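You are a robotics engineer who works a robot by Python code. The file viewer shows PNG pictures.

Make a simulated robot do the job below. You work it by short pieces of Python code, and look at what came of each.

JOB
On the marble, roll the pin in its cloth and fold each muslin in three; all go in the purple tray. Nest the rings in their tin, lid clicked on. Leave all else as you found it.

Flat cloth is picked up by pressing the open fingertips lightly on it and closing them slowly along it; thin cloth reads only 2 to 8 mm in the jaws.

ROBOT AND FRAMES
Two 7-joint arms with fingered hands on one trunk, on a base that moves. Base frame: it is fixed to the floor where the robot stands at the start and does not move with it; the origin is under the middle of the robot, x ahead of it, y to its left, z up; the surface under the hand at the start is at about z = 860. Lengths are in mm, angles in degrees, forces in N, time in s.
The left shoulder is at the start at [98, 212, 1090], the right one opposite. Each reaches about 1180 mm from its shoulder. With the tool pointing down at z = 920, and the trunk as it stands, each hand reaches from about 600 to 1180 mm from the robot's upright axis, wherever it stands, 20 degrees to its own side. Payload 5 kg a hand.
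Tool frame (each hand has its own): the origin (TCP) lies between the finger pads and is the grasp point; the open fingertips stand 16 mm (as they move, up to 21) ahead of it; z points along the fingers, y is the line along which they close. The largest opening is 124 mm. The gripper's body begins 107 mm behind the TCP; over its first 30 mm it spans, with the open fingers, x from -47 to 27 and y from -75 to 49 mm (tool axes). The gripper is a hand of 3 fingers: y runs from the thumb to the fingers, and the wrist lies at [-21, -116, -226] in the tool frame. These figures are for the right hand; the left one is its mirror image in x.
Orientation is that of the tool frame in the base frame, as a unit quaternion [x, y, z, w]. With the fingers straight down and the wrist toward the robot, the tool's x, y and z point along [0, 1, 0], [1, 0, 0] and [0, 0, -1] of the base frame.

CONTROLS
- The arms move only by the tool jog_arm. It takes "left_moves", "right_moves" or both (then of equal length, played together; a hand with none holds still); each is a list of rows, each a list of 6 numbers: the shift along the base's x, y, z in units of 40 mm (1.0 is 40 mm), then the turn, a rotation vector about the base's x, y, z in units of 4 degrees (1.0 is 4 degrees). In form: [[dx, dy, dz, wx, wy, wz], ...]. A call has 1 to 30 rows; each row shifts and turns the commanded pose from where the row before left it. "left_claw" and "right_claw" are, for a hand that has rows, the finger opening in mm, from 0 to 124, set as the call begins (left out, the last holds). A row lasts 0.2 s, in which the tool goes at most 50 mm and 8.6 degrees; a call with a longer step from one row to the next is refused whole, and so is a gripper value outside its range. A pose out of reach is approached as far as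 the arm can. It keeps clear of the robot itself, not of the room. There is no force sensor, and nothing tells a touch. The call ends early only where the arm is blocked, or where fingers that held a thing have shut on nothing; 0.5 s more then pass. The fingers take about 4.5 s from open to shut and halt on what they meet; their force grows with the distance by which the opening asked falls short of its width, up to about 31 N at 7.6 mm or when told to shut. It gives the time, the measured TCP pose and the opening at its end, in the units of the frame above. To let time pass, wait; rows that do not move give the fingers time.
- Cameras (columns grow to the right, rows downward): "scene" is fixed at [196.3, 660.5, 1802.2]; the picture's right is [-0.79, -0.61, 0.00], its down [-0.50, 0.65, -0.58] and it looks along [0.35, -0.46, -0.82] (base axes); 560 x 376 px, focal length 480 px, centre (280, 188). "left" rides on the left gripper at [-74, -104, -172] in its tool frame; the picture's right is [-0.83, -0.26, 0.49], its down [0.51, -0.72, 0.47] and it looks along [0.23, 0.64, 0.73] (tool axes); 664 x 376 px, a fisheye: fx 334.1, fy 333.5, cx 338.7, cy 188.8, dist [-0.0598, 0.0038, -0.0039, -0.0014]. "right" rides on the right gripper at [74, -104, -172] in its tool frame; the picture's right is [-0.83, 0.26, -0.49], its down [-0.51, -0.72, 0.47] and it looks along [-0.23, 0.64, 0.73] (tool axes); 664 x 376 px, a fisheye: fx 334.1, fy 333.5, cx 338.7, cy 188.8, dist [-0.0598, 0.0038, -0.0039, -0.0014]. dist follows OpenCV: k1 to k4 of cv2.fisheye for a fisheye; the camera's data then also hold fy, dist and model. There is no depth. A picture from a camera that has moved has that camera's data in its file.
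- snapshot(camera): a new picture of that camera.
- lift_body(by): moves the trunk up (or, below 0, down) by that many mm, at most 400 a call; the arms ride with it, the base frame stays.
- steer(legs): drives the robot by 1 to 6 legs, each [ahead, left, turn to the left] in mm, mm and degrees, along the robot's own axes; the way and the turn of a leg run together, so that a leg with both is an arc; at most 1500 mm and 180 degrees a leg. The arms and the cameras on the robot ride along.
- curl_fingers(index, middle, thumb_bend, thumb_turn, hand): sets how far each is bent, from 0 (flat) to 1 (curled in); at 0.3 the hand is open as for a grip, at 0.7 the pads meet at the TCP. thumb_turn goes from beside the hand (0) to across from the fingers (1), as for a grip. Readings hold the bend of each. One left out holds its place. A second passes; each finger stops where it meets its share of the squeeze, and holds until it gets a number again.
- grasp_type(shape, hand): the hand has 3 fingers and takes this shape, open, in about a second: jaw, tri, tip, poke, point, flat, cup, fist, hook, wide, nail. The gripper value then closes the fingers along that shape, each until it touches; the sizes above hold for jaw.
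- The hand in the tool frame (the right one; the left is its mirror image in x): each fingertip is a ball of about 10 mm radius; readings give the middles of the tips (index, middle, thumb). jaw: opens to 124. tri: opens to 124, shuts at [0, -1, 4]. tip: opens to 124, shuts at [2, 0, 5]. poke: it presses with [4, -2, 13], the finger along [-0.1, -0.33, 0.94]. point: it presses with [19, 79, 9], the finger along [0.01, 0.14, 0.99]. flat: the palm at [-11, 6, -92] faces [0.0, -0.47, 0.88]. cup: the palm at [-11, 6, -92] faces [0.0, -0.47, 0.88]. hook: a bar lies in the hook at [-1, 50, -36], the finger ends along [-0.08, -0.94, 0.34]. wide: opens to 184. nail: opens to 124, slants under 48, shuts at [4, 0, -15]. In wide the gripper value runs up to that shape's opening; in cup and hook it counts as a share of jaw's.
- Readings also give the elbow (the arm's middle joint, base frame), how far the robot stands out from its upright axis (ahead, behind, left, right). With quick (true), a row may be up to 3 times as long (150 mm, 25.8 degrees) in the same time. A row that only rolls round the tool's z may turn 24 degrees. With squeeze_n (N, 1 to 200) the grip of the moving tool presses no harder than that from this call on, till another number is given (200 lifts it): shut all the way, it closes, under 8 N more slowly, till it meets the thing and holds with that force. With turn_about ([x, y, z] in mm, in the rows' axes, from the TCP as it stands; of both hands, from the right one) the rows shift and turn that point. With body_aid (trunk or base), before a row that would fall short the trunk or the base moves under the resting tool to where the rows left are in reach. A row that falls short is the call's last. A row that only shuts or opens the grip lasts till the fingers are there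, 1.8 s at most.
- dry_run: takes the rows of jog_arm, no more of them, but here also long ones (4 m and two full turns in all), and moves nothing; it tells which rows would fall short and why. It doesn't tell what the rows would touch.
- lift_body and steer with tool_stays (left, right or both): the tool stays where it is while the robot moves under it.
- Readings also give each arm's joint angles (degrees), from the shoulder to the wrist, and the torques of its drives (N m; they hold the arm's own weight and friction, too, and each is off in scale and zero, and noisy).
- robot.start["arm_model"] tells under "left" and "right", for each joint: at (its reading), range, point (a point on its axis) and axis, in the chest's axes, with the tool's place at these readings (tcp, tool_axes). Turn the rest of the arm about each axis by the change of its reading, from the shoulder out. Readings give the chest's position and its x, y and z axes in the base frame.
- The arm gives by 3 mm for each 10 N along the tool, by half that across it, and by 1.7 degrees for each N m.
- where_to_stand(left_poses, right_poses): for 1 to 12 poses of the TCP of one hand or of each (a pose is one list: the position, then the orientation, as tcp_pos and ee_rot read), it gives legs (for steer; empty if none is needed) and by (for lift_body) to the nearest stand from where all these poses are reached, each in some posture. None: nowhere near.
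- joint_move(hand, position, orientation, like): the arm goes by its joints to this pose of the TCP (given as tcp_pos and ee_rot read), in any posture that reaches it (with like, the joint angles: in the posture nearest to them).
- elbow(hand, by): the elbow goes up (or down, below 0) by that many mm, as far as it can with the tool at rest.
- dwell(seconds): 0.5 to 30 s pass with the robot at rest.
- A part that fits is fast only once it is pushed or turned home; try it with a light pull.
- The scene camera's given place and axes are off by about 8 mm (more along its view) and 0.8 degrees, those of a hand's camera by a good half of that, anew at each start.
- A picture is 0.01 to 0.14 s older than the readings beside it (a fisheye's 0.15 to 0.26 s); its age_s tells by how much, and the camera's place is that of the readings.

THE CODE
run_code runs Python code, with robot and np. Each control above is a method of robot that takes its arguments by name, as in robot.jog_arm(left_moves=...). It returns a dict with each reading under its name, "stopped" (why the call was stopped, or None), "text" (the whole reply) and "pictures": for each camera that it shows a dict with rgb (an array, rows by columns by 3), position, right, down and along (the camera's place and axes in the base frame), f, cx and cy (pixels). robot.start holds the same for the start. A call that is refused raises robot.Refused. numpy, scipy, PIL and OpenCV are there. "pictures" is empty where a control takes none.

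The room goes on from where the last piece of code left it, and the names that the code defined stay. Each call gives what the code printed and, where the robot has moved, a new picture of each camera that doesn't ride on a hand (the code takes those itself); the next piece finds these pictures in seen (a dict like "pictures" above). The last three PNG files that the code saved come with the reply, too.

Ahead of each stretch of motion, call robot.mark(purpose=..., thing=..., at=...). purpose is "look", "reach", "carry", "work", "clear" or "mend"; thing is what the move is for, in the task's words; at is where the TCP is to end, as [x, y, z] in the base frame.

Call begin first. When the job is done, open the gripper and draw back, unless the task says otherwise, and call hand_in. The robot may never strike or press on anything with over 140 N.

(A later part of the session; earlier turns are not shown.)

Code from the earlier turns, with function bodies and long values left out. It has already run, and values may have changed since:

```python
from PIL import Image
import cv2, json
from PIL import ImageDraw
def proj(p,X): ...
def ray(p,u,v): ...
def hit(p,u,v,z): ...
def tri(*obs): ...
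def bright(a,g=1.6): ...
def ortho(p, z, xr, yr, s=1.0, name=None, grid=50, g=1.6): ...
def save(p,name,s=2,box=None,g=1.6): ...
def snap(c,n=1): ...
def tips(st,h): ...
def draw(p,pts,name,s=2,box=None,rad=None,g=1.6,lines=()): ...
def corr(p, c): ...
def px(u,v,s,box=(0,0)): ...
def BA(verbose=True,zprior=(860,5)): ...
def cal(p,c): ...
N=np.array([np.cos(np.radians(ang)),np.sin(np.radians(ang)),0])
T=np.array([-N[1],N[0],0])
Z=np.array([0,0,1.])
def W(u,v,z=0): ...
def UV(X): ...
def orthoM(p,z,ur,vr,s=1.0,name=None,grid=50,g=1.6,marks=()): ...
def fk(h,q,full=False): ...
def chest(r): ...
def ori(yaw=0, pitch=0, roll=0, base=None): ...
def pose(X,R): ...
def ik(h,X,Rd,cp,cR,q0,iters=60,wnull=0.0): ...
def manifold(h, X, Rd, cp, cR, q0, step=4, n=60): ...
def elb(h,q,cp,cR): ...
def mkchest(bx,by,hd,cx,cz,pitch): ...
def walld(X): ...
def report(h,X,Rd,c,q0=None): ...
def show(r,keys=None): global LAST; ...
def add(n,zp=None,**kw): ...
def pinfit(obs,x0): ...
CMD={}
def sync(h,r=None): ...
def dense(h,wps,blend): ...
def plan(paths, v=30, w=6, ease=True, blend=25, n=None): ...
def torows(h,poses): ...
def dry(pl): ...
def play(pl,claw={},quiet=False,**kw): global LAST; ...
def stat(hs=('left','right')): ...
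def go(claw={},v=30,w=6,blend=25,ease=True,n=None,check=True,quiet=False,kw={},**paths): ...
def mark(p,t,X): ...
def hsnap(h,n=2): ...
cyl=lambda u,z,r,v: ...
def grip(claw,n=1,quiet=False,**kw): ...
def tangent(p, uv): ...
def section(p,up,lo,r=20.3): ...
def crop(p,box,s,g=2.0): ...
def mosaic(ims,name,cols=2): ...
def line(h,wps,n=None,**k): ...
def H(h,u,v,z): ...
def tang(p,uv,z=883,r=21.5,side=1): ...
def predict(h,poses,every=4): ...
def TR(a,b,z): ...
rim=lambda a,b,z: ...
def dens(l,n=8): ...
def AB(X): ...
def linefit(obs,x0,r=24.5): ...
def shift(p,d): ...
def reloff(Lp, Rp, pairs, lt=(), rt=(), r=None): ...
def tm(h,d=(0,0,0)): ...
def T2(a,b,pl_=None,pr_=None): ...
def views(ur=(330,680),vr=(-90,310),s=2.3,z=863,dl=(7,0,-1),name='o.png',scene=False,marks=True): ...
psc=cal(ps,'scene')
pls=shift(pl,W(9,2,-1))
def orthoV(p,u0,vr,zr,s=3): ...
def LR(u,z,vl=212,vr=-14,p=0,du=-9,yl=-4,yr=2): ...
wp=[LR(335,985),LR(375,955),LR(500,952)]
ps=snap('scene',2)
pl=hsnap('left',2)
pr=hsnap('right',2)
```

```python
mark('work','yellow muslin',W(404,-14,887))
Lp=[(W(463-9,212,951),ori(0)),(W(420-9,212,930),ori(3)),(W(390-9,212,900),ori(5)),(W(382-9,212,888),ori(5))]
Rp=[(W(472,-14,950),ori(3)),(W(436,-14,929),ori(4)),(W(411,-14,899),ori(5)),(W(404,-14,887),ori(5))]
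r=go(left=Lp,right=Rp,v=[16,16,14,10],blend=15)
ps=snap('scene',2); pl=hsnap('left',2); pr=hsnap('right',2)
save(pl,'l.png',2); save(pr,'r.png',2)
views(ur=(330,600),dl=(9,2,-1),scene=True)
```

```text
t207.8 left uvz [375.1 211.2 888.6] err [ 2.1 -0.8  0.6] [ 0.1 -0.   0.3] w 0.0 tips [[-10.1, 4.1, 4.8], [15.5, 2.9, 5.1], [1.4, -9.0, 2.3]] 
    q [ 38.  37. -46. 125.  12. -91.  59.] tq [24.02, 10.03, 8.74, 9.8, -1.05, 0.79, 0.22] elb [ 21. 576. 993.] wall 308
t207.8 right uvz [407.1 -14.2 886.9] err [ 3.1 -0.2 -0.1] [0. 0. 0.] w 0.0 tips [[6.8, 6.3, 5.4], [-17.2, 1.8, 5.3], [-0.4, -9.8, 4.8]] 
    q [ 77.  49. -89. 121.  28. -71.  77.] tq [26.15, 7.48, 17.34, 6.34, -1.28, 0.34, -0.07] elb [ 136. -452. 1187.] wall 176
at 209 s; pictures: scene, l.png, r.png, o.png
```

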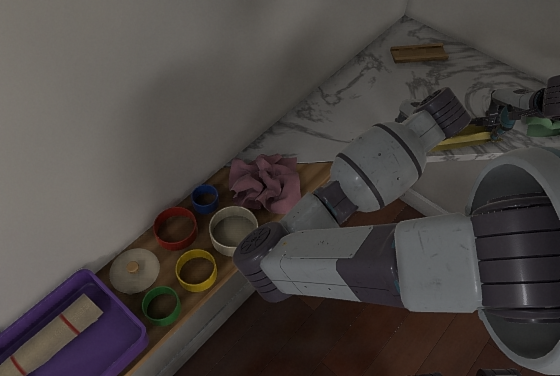

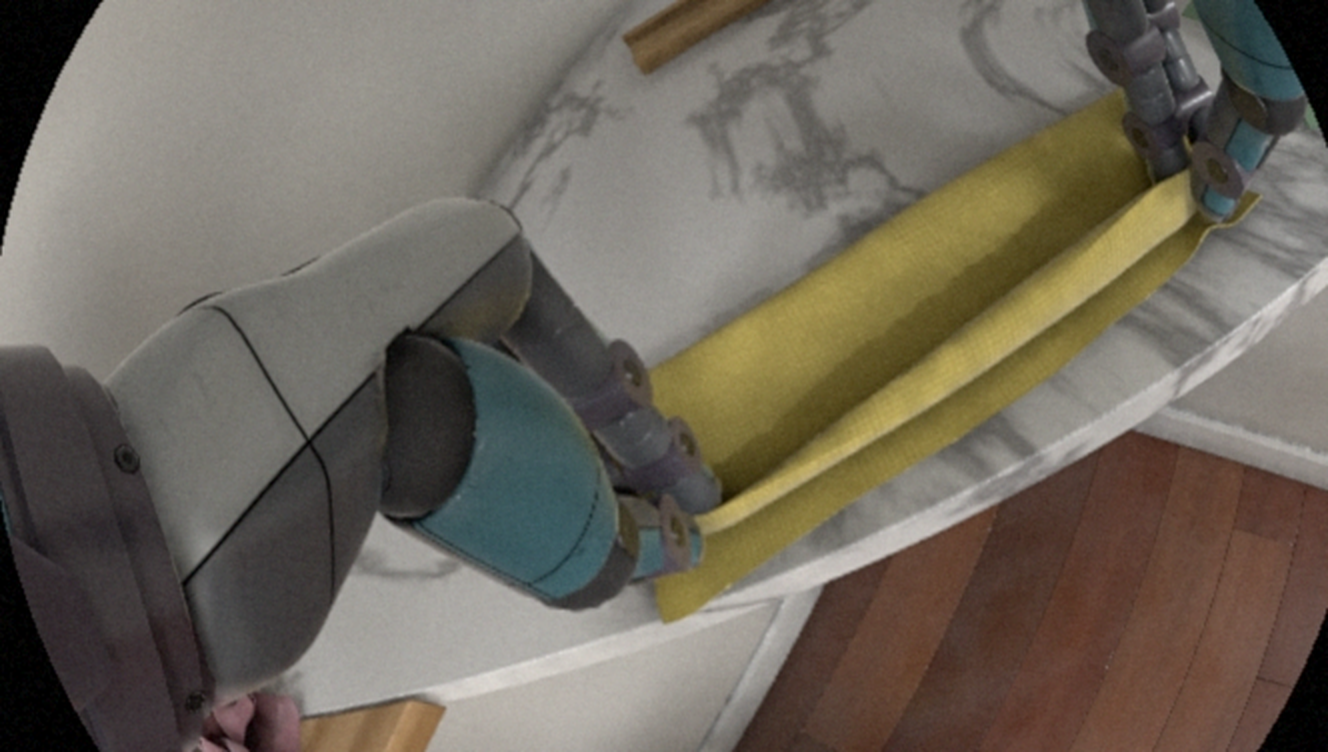

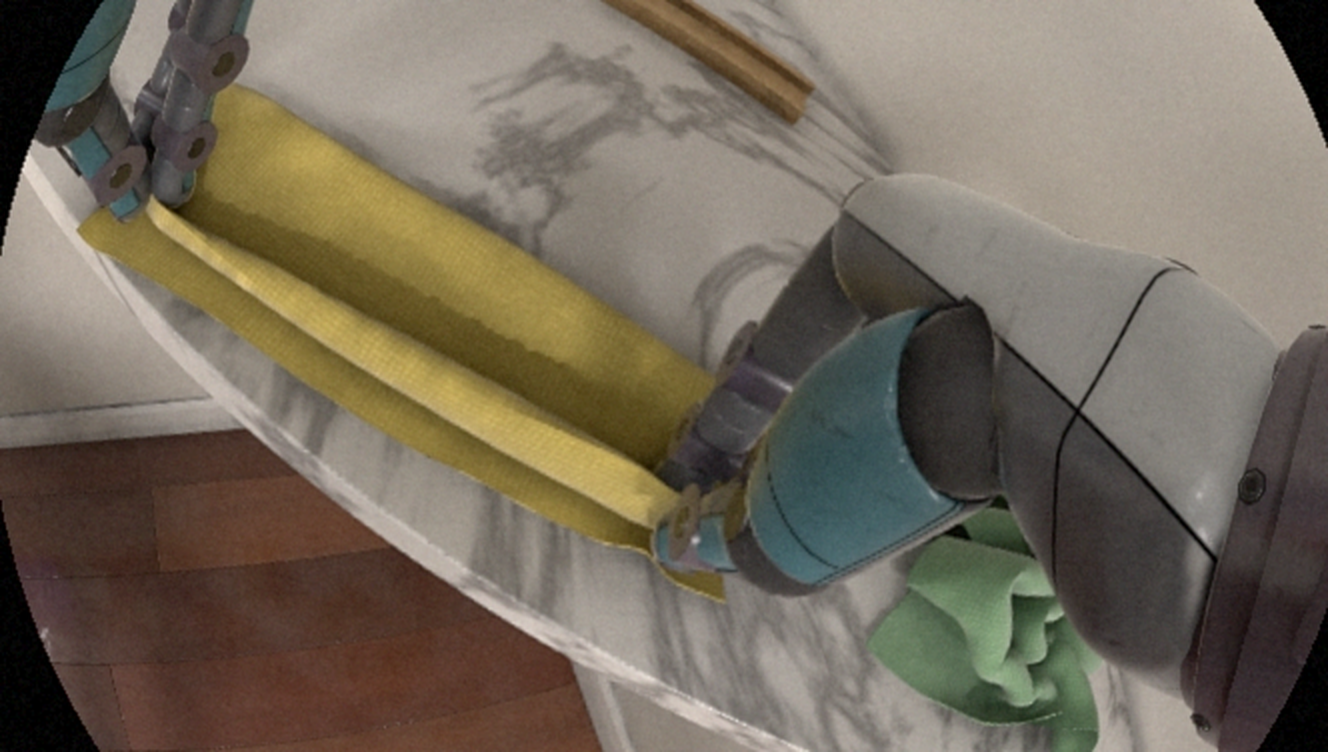

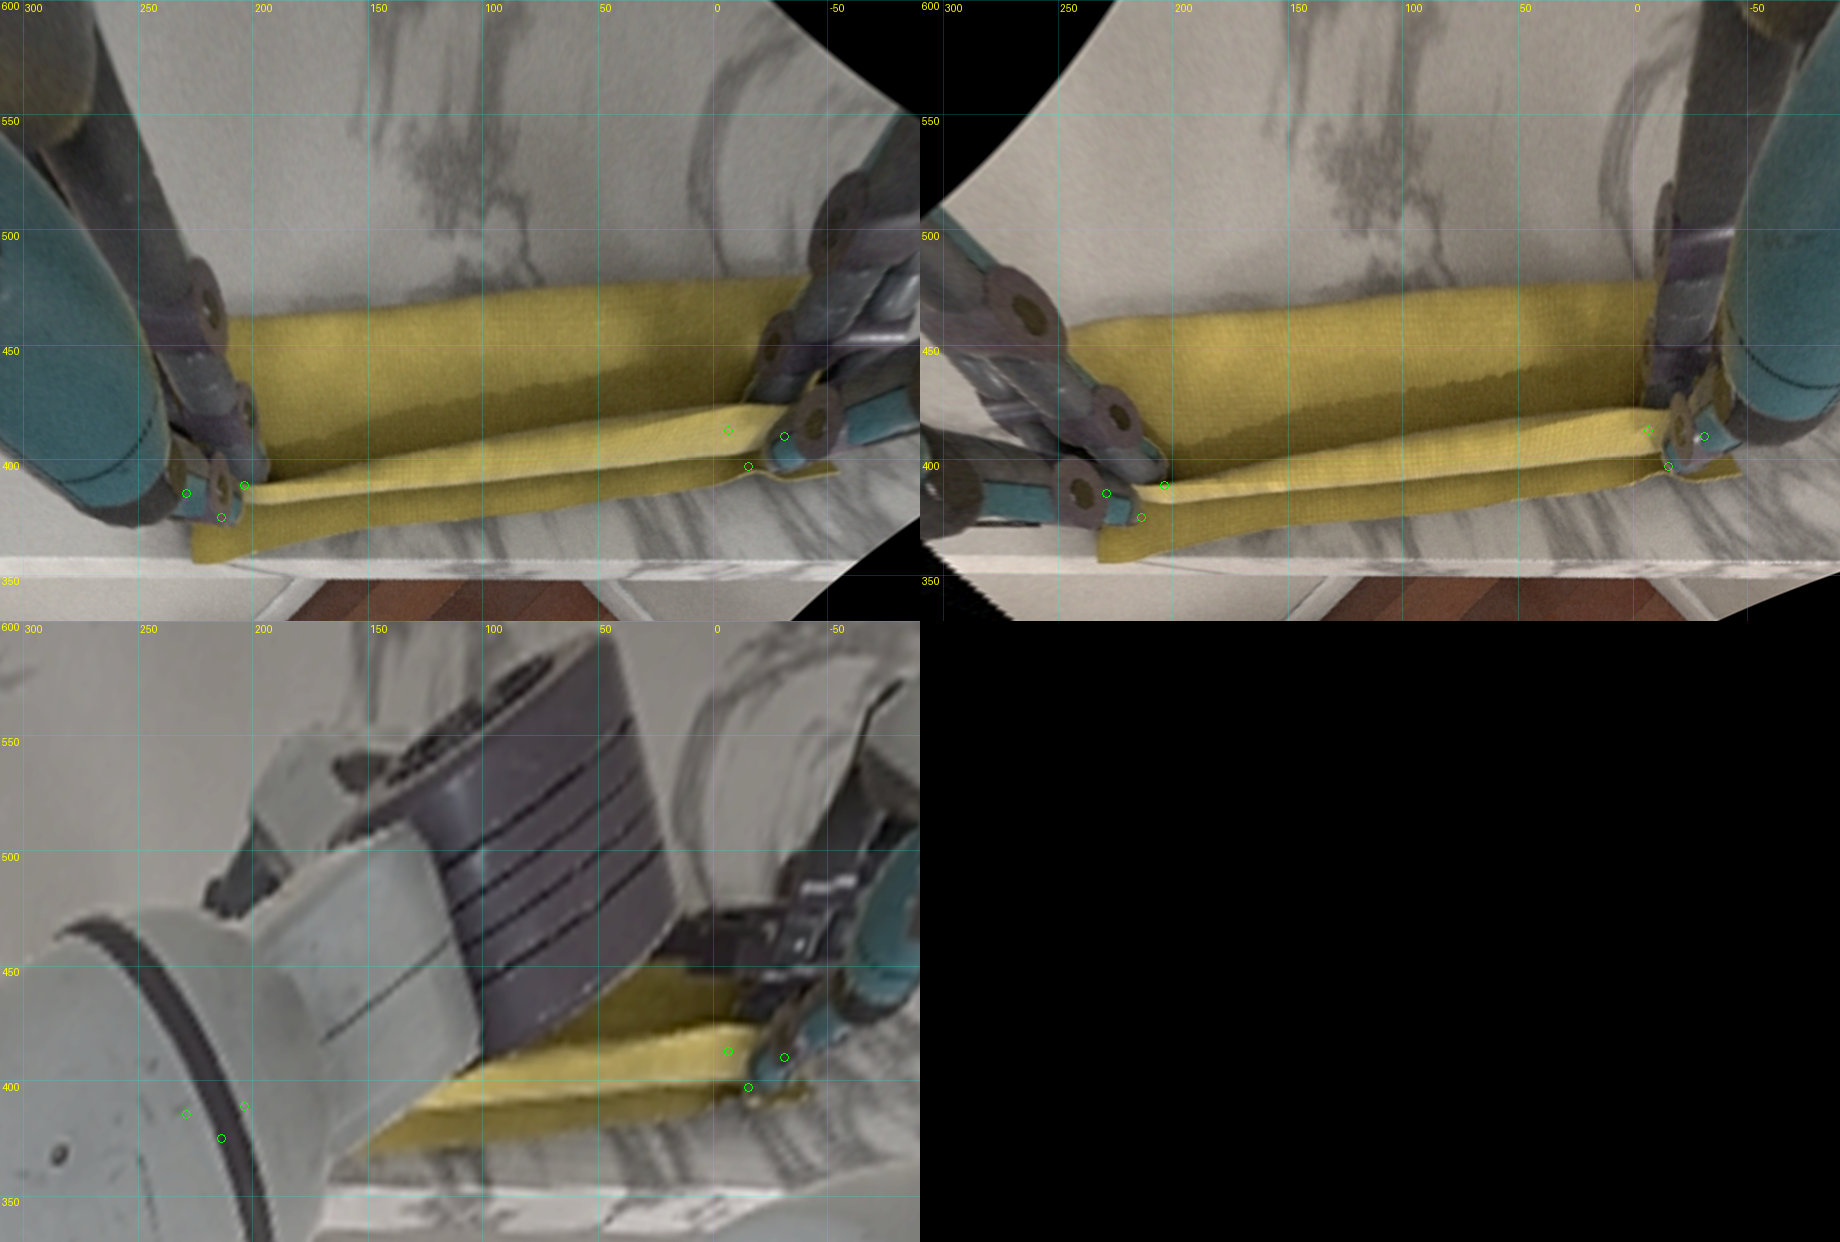

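```python
mark('reach','yellow muslin',W(431,8,900))
Lp=[(W(364,212,888),ori(5)),(W(364,212,915),ori(0)),(W(390,198,925),ori(-45)),(W(404,185,905),ori(-84.5))]
Rp=[(W(395,-14,887),ori(5)),(W(395,-14,915),ori(10)),(W(418,-3,925),ori(55)),(W(430,8,905),ori(95.5))]
r=go(left=Lp,right=Rp,claw={'left':50,'right':50},v=[2.5,14,20,20],w=8,blend=10)
ps=snap('scene',2); pl=hsnap('left',2); pr=hsnap('right',2)
save(pl,'l.png',2); save(pr,'r.png',2)
views(ur=(330,600),dl=(9,2,-1),z=868,scene=True)
```

```text
t213.0 left uvz [405.1 184.1 904.9] err [ 1.1 -0.9 -0.1] [-0.3 -0.2  0. ] w 50.2 tips [[-8.1, 35.7, 4.5], [16.3, 34.6, 5.2], [-0.4, -35.9, 3.1]] 
    q [ 57.  43. -53. 105.  80. -68. -39.] tq [32.83, 10.54, 12.88, 8.36, 0.53, 0.96, 0.34] elb [ 102.  614. 1088.] wall 225
t213.0 right uvz [432.1   8.4 903.6] err [ 2.1  0.4 -1.4] [ 0.2 -0.2 -0.2] w 47.6 tips [[8.4, 35.5, 5.4], [-15.1, 34.4, 5.0], [-0.1, -36.1, 4.0]] 
    q [ 89.  45. -95.  97. 108. -51. -56.] tq [34.34, 4.82, 19.58, 4.62, 0.67, 0.76, -0.01] elb [ 184. -428. 1245.] wall 159
at 213 s; pictures: scene, l.png, r.png, o.png
```

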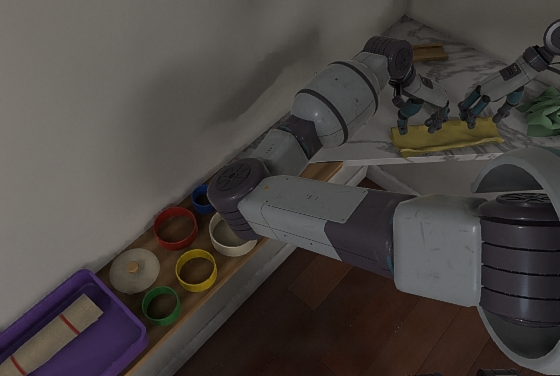

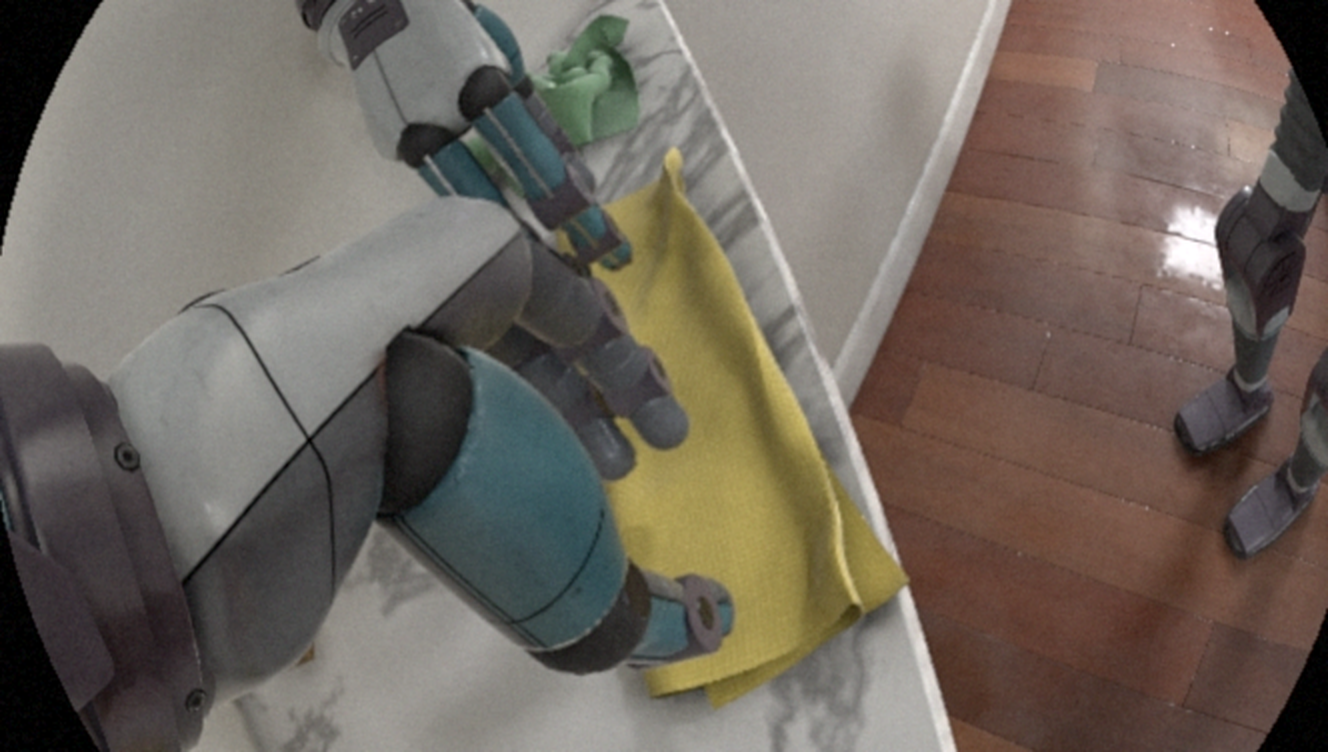

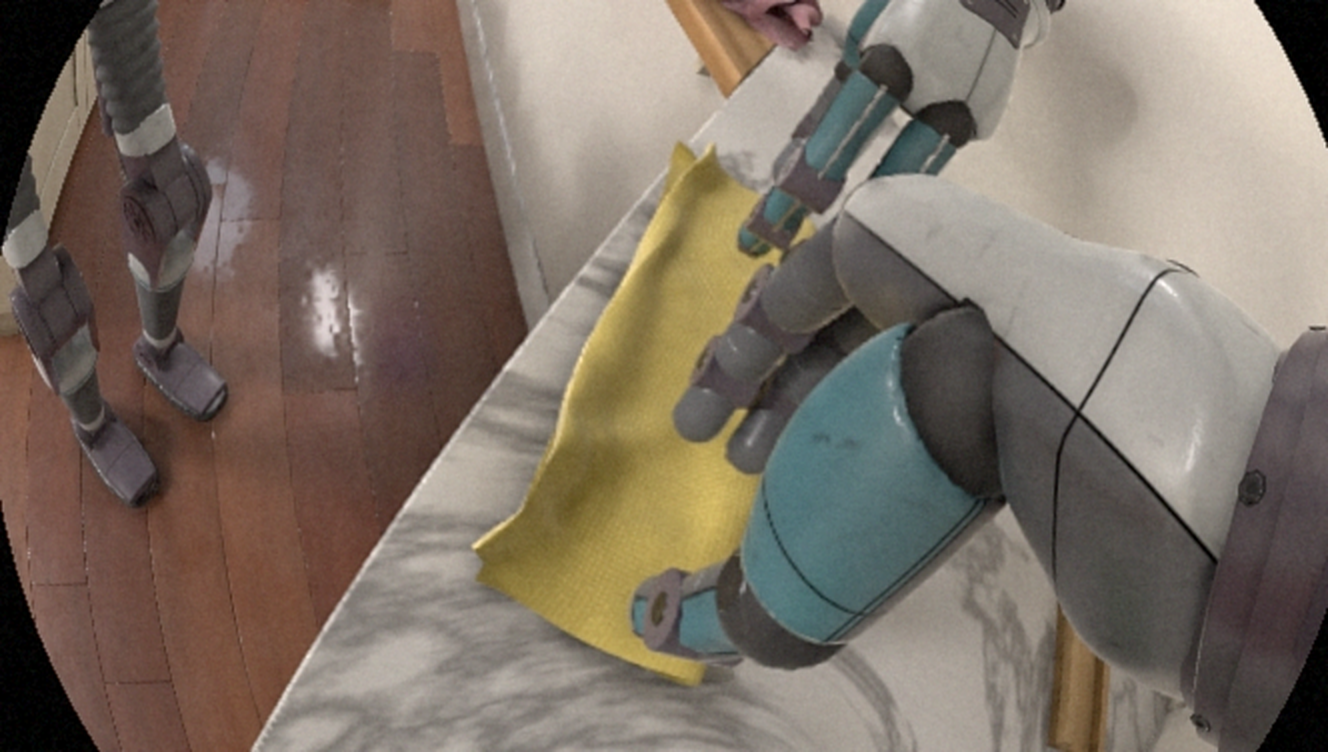

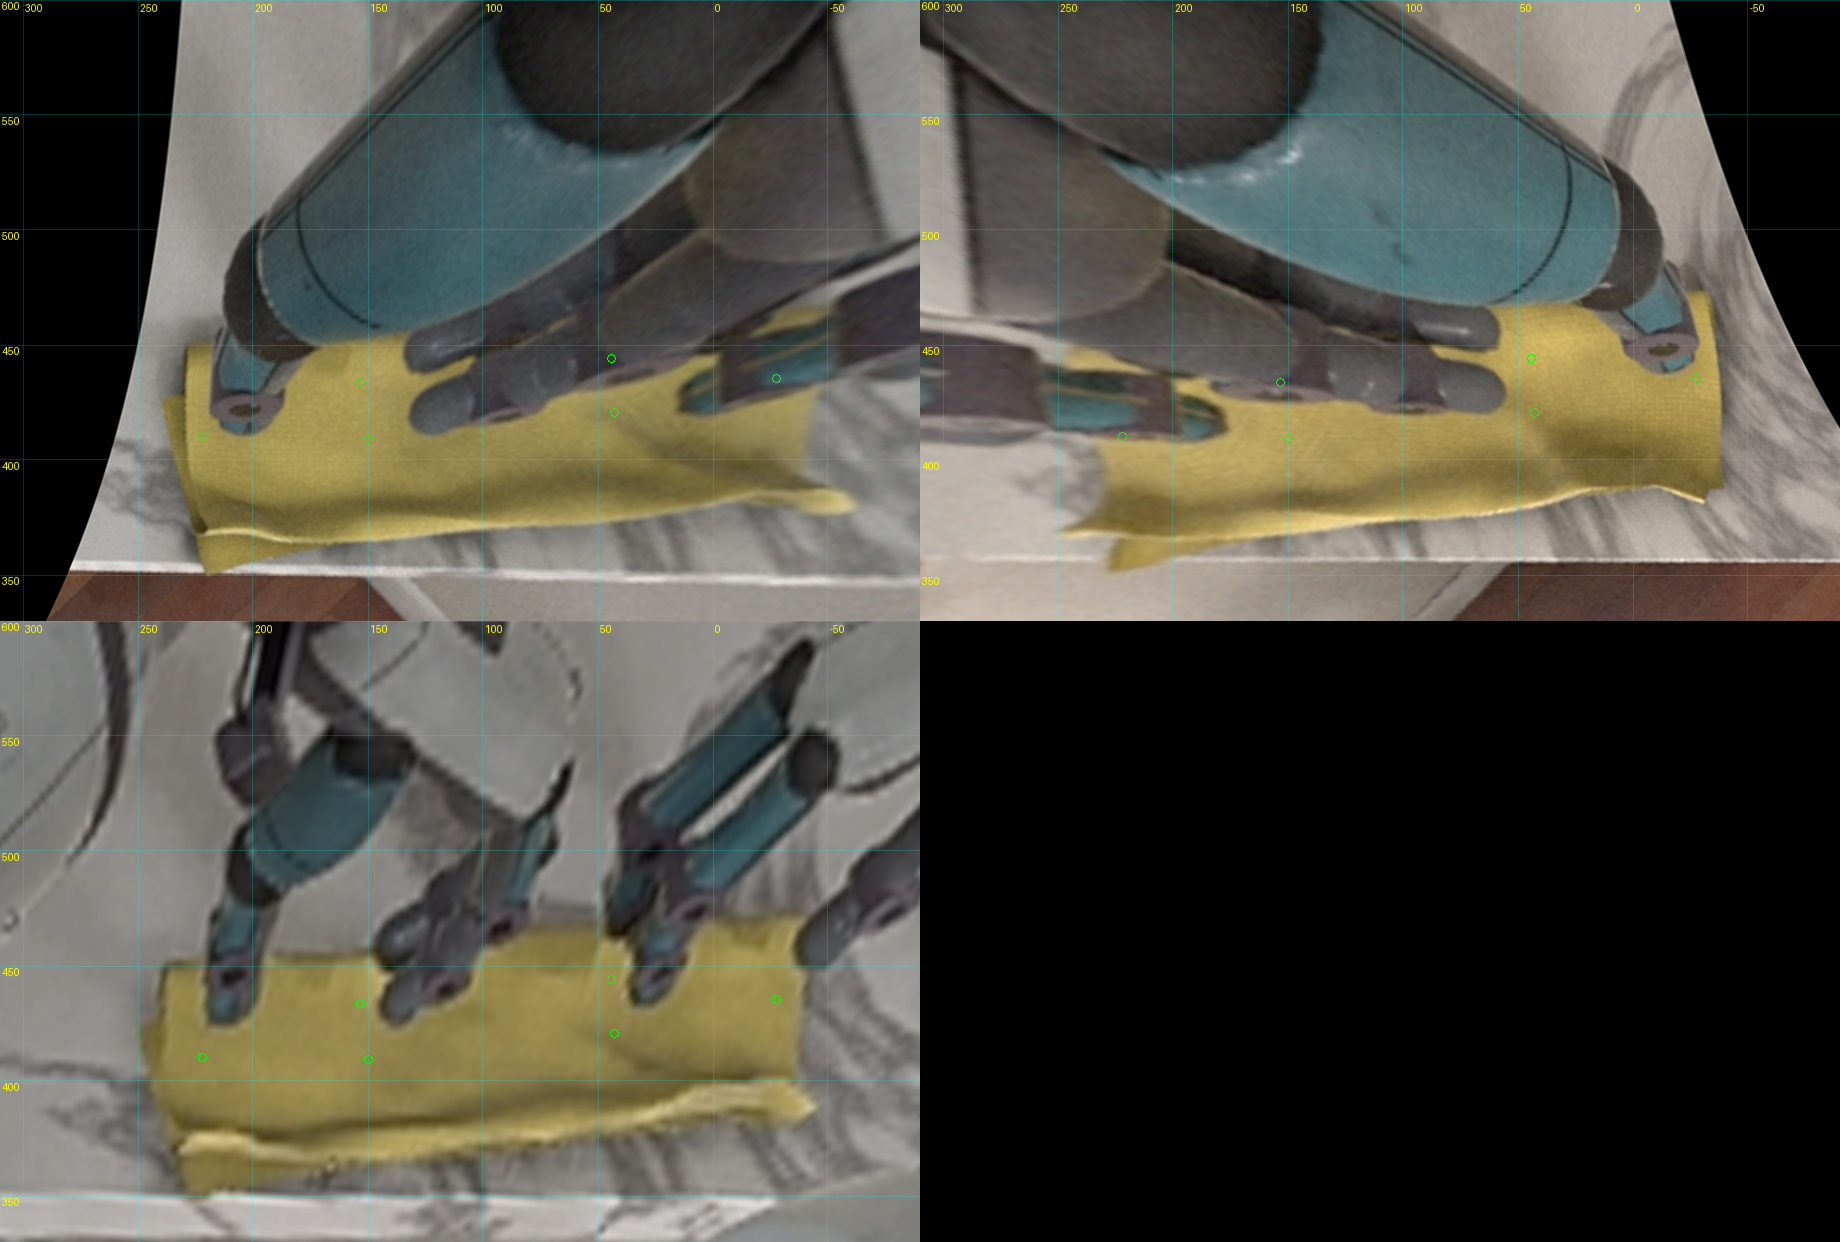

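```python
RLc=ori(-84.5); RRc=ori(95.5)
mark('reach','yellow muslin',W(427,11,878))
r=go(left=[(W(399,180,890),RLc),(W(399,180,878),RLc)],right=[(W(427,11,890),RRc),(W(427,11,878),RRc)],v=[14,7],blend=5)
pl=hsnap('left',2); pr=hsnap('right',2)
save(pl,'l.png',2); save(pr,'r.png',2)
```

```text
t214.2 left uvz [400.2 179.4 879.1] err [ 1.2 -0.6  1.1] [-0.4 -0.2  0.1] w 50.2 tips [[-8.1, 35.7, 4.5], [16.3, 34.6, 5.2], [-0.4, -35.9, 3.1]] 
    q [ 55.  42. -54. 104.  79. -66. -40.] tq [30.94, 12.0, 11.7, 7.79, 0.49, 0.79, 0.2] elb [  95.  610. 1077.] wall 232
t214.2 right uvz [429.7  11.1 880.1] err [2.7 0.1 2.1] [ 0.  -0.3 -0.3] w 47.8 tips [[8.4, 35.5, 5.4], [-15.1, 34.4, 5.0], [0.1, -34.5, 3.9]] 
    q [ 87.  44. -95.  96. 107. -49. -57.] tq [30.65, 4.36, 16.01, 3.8, -0.01, 0.42, -0.14] elb [ 184. -424. 1232.] wall 162
at 214 s; pictures: scene, l.png, r.png
```

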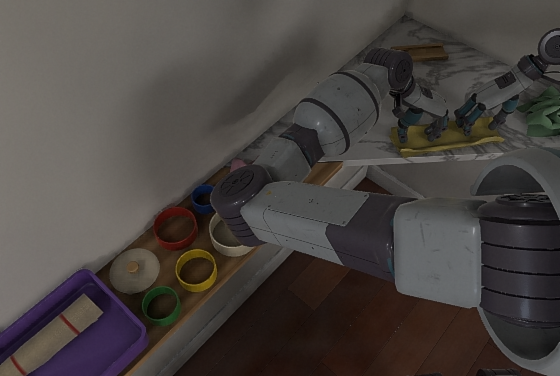

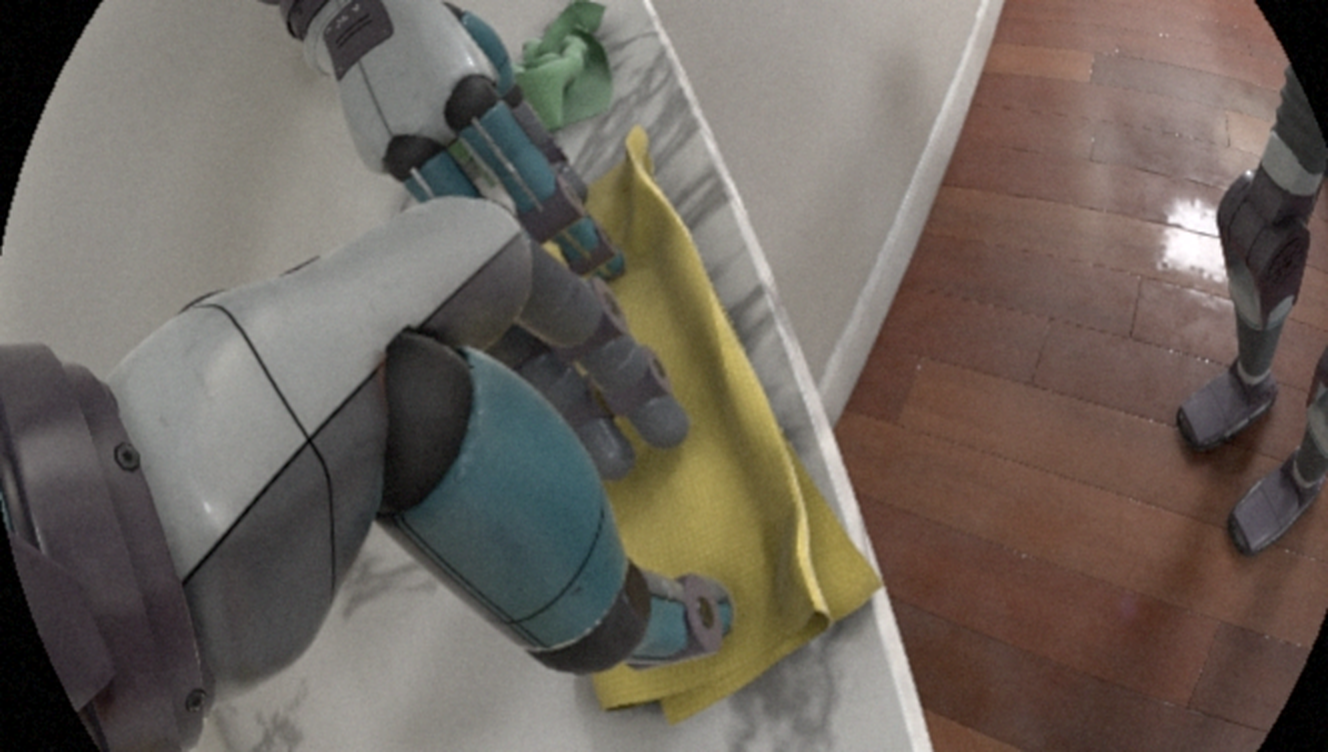

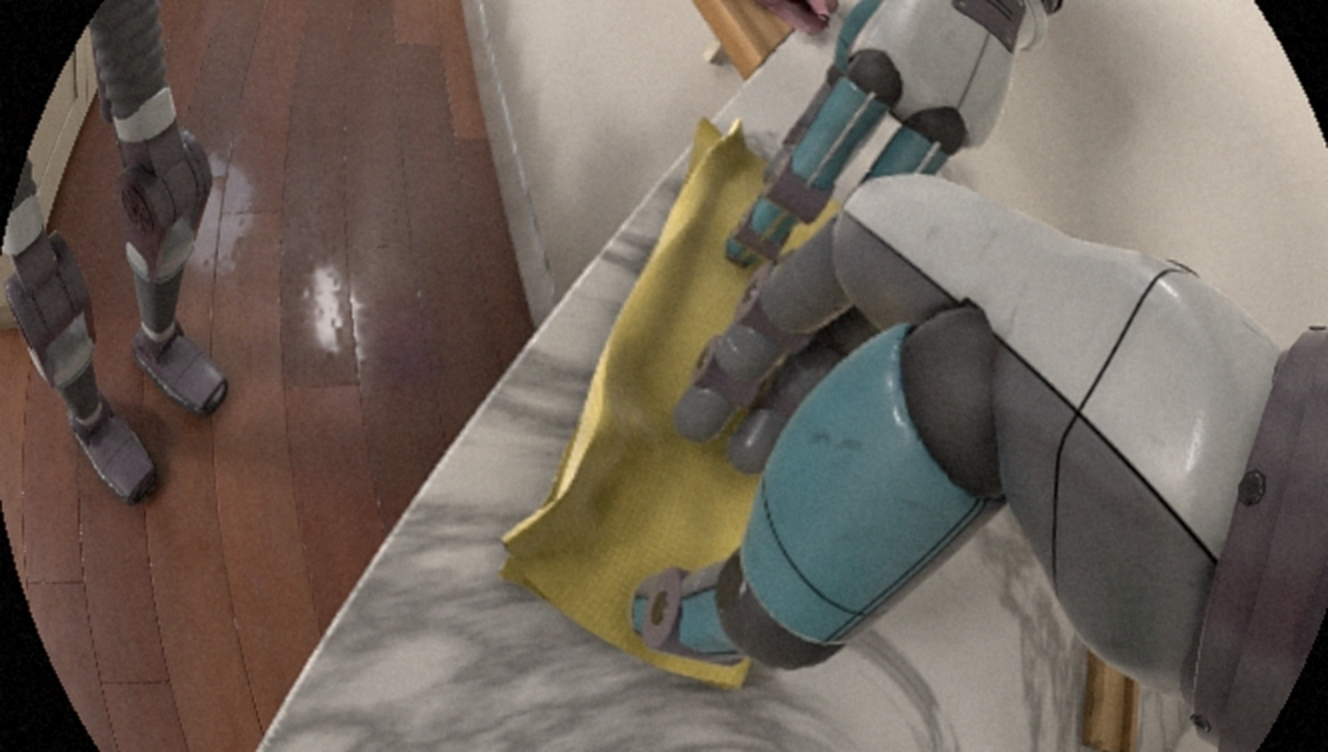

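```python
def pinch_in(L0,R0,yl,yr,zl,zr,trav=23,n=9,pit=6,**kw):
    P={'left':[],'right':[]}
    for k in range(1,n+2):
        f=min(k/n,1.); pp=pit*max(0,(f-0.5)*2)
        for h,X0,y,z in (('left',L0,yl,zl),('right',R0,yr,zr)):
            dv=np.array([np.cos(np.radians(y)),np.sin(np.radians(y))])*trav*f
            P[h].append((W(X0[0]+dv[0],X0[1]+dv[1],z),ori(y,pp)))
    return P
P=pinch_in((399,180),(427,11),-84.5,95.5,876,877.5)
t=dry(P); print(t[:200])
if t.startswith('every row'):
    r=play(P,{'left':0,'right':0},squeeze_n=25)
ps=snap('scene',2); pl=hsnap('left',2); pr=hsnap('right',2)
save(pl,'l.png',2); save(pr,'r.png',2); save(ps,'s.png',6,box=(360,30,560,180))
```

```text
every row is in reach
left fingertips at the last pose, as now bent (base frame): [[355.0, -218.0, 875.0], [373.0, -234.0, 875.0], [409.0, -171.0, 869.0]]
right fingertips at the last pose, as now ben
t216.7 left uvz [402.3 157.1 881.1] err [ 1.1 -0.   5.1] [ 0.1 -0.1  0.1] w 0.0 tips [[-7.7, 5.6, 4.8], [16.3, 3.3, 6.7], [1.1, -16.0, 4.0]] 
    q [ 53.  41. -52. 103.  82. -63. -42.] tq [23.76, 11.83, 9.1, 5.6, -0.02, 0.25, 0.12] elb [  91.  603. 1065.] wall 240
t216.7 right uvz [426.6  33.3 881.9] err [ 1.8 -0.6  4.4] [-0.4 -0.2 -0.2] w 0.0 tips [[6.0, 5.7, 6.2], [-16.4, 4.8, 4.6], [-1.9, -12.0, 4.3]] 
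    q [ 84.  44. -93.  95. 112. -47. -61.] tq [26.92, 5.11, 13.97, 3.0, -0.59, 0.54, -0.31] elb [ 181. -421. 1218.] wall 166
at 217 s; pictures: scene, l.png, r.png, s.png
```

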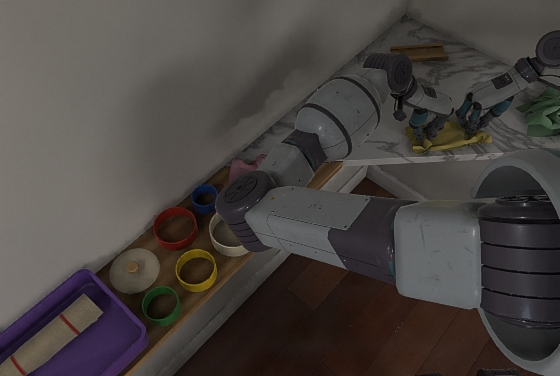

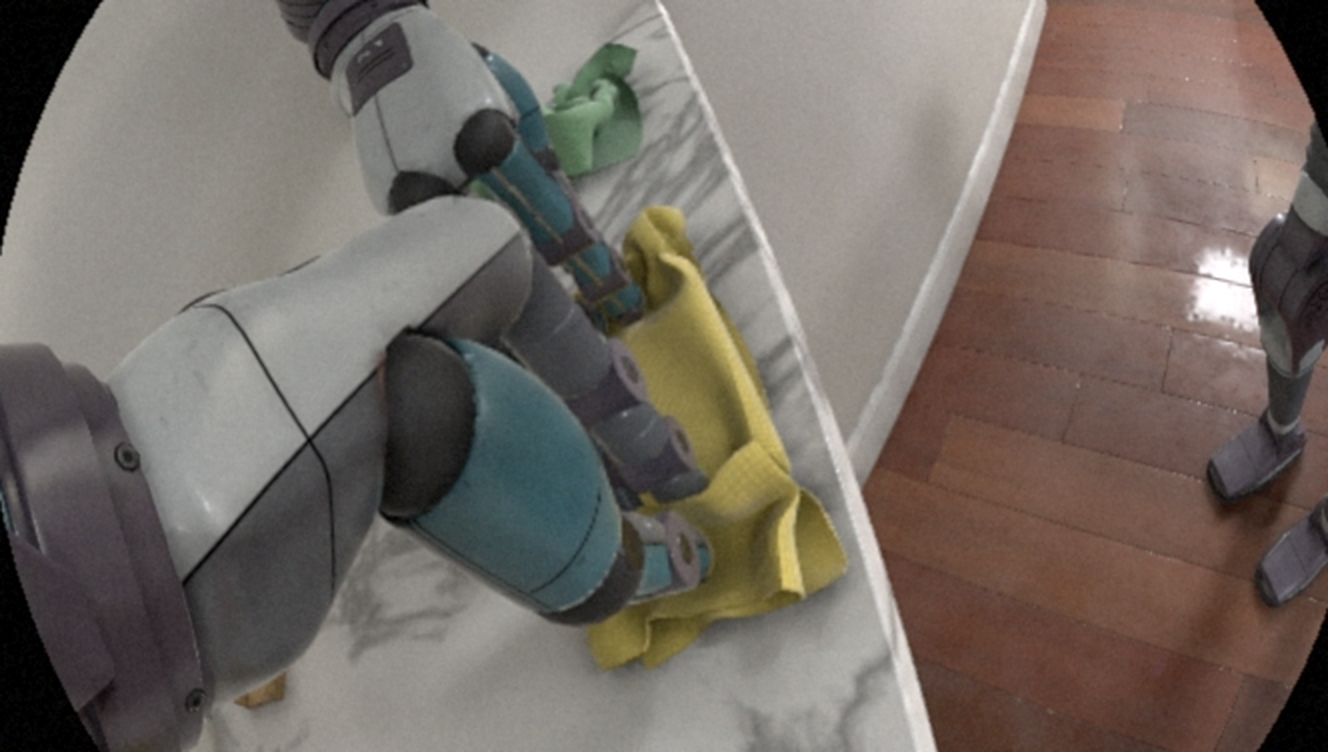

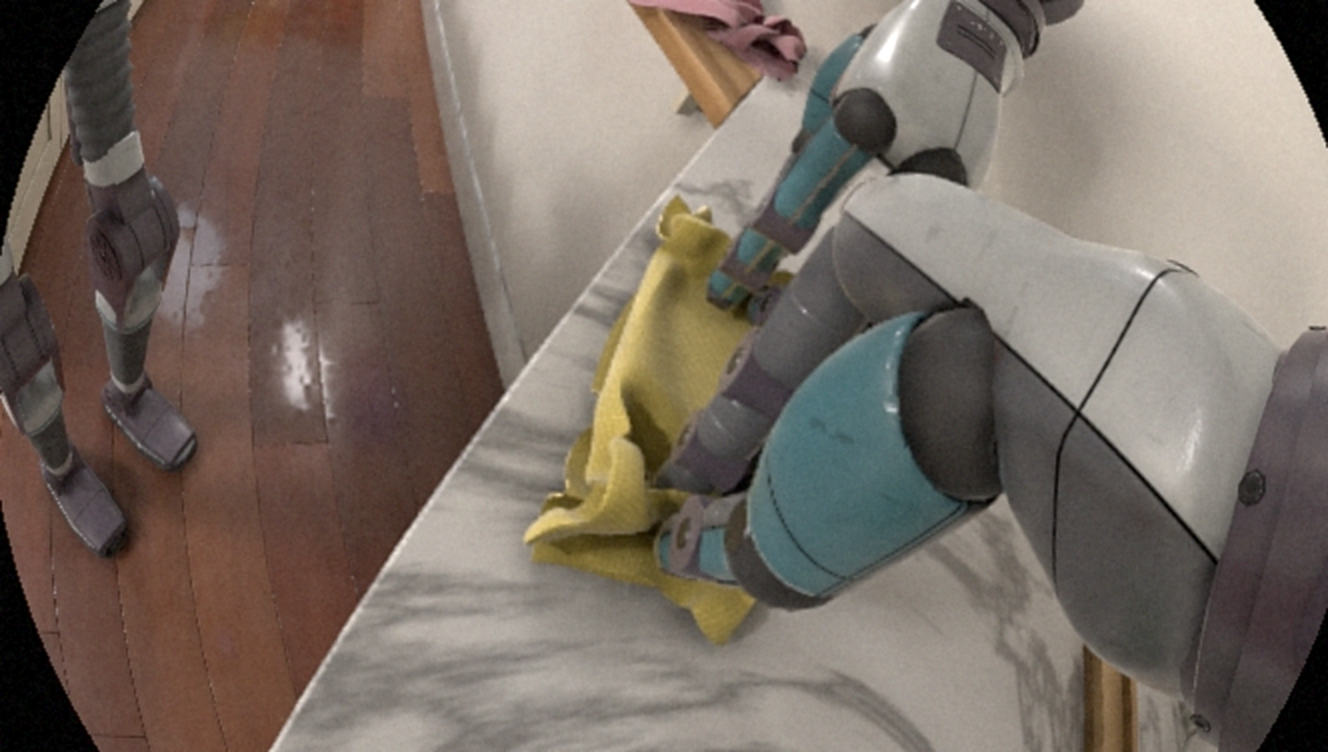

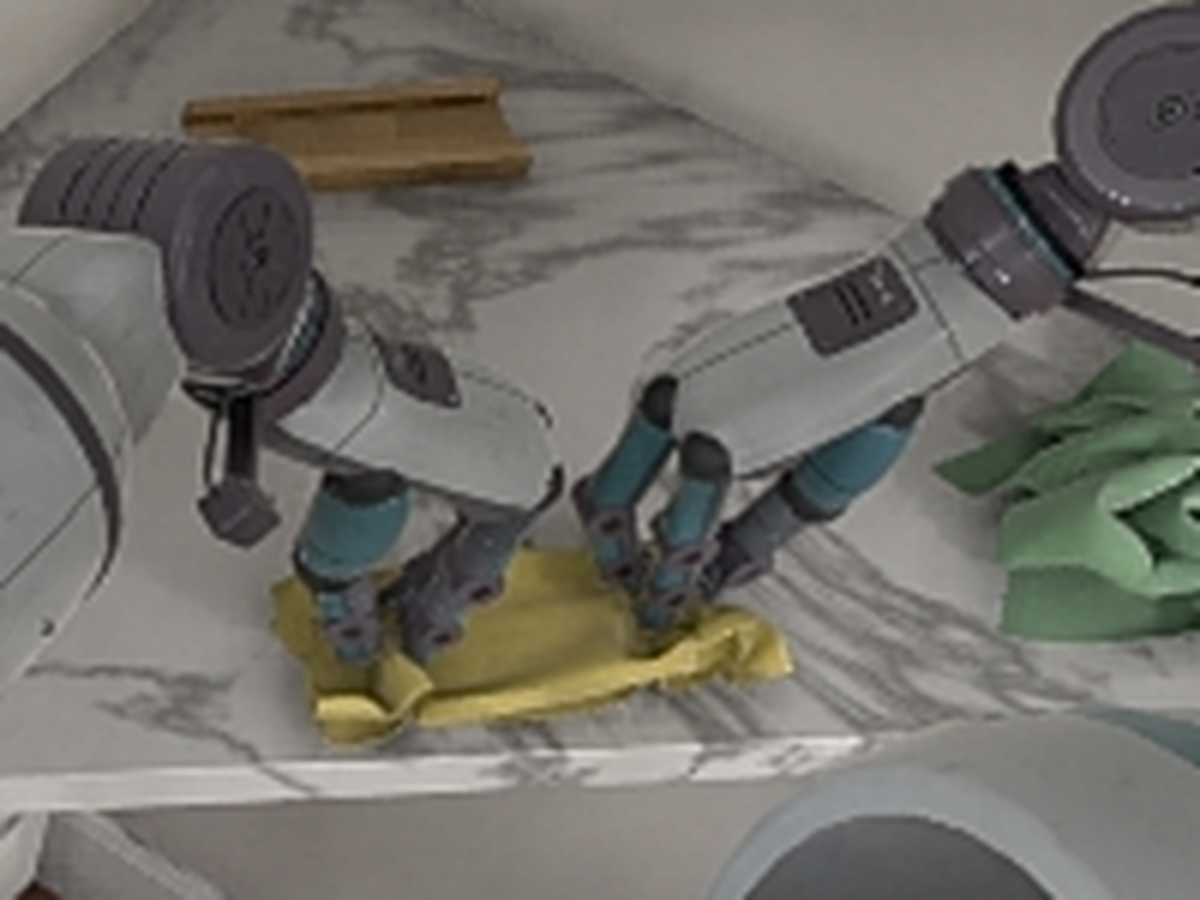

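```python
mark('carry','yellow muslin',TR(-45,-50,885))
XL,RL=CMD['left']; XR,RR=CMD['right']
r=go(left=[(XL+[0,0,20],RL),(XL+[0,0,70],RL)],right=[(XR+[0,0,19],RR),(XR+[0,0,69],RR)],v=[9,18])
ps=snap('scene',1); pl=hsnap('left',1); pr=hsnap('right',1)
save(pl,'l.png',2); save(pr,'r.png',2); save(ps,'s.png',6,box=(360,30,560,180))
```

```text
t218.7 left uvz [403.4 156.6 946.3] err [ 2.2 -0.5  0.3] [-0.1  0.1 -0.1] w 0.0 tips [[-7.4, 5.2, 5.5], [15.9, 2.2, 4.7], [0.7, -14.0, 4.2]] 
    q [ 58.  43. -51. 107.  84. -66. -38.] tq [32.64, 10.59, 13.65, 8.07, 0.83, 1.06, 0.28] elb [ 107.  611. 1089.] wall 222
t218.7 right uvz [427.2  34.1 946. ] err [ 2.5  0.2 -0.5] [ 0.   0.  -0.3] w 0.0 tips [[7.2, 6.1, 5.8], [-15.0, 5.5, 5.3], [-1.9, -12.0, 4.3]] 
    q [ 89.  46. -91.  99. 113. -50. -57.] tq [34.0, 4.78, 20.21, 3.8, 0.77, 0.6, -0.1] elb [ 181. -434. 1248.] wall 158
at 219 s; pictures: scene, l.png, r.png, s.png
```

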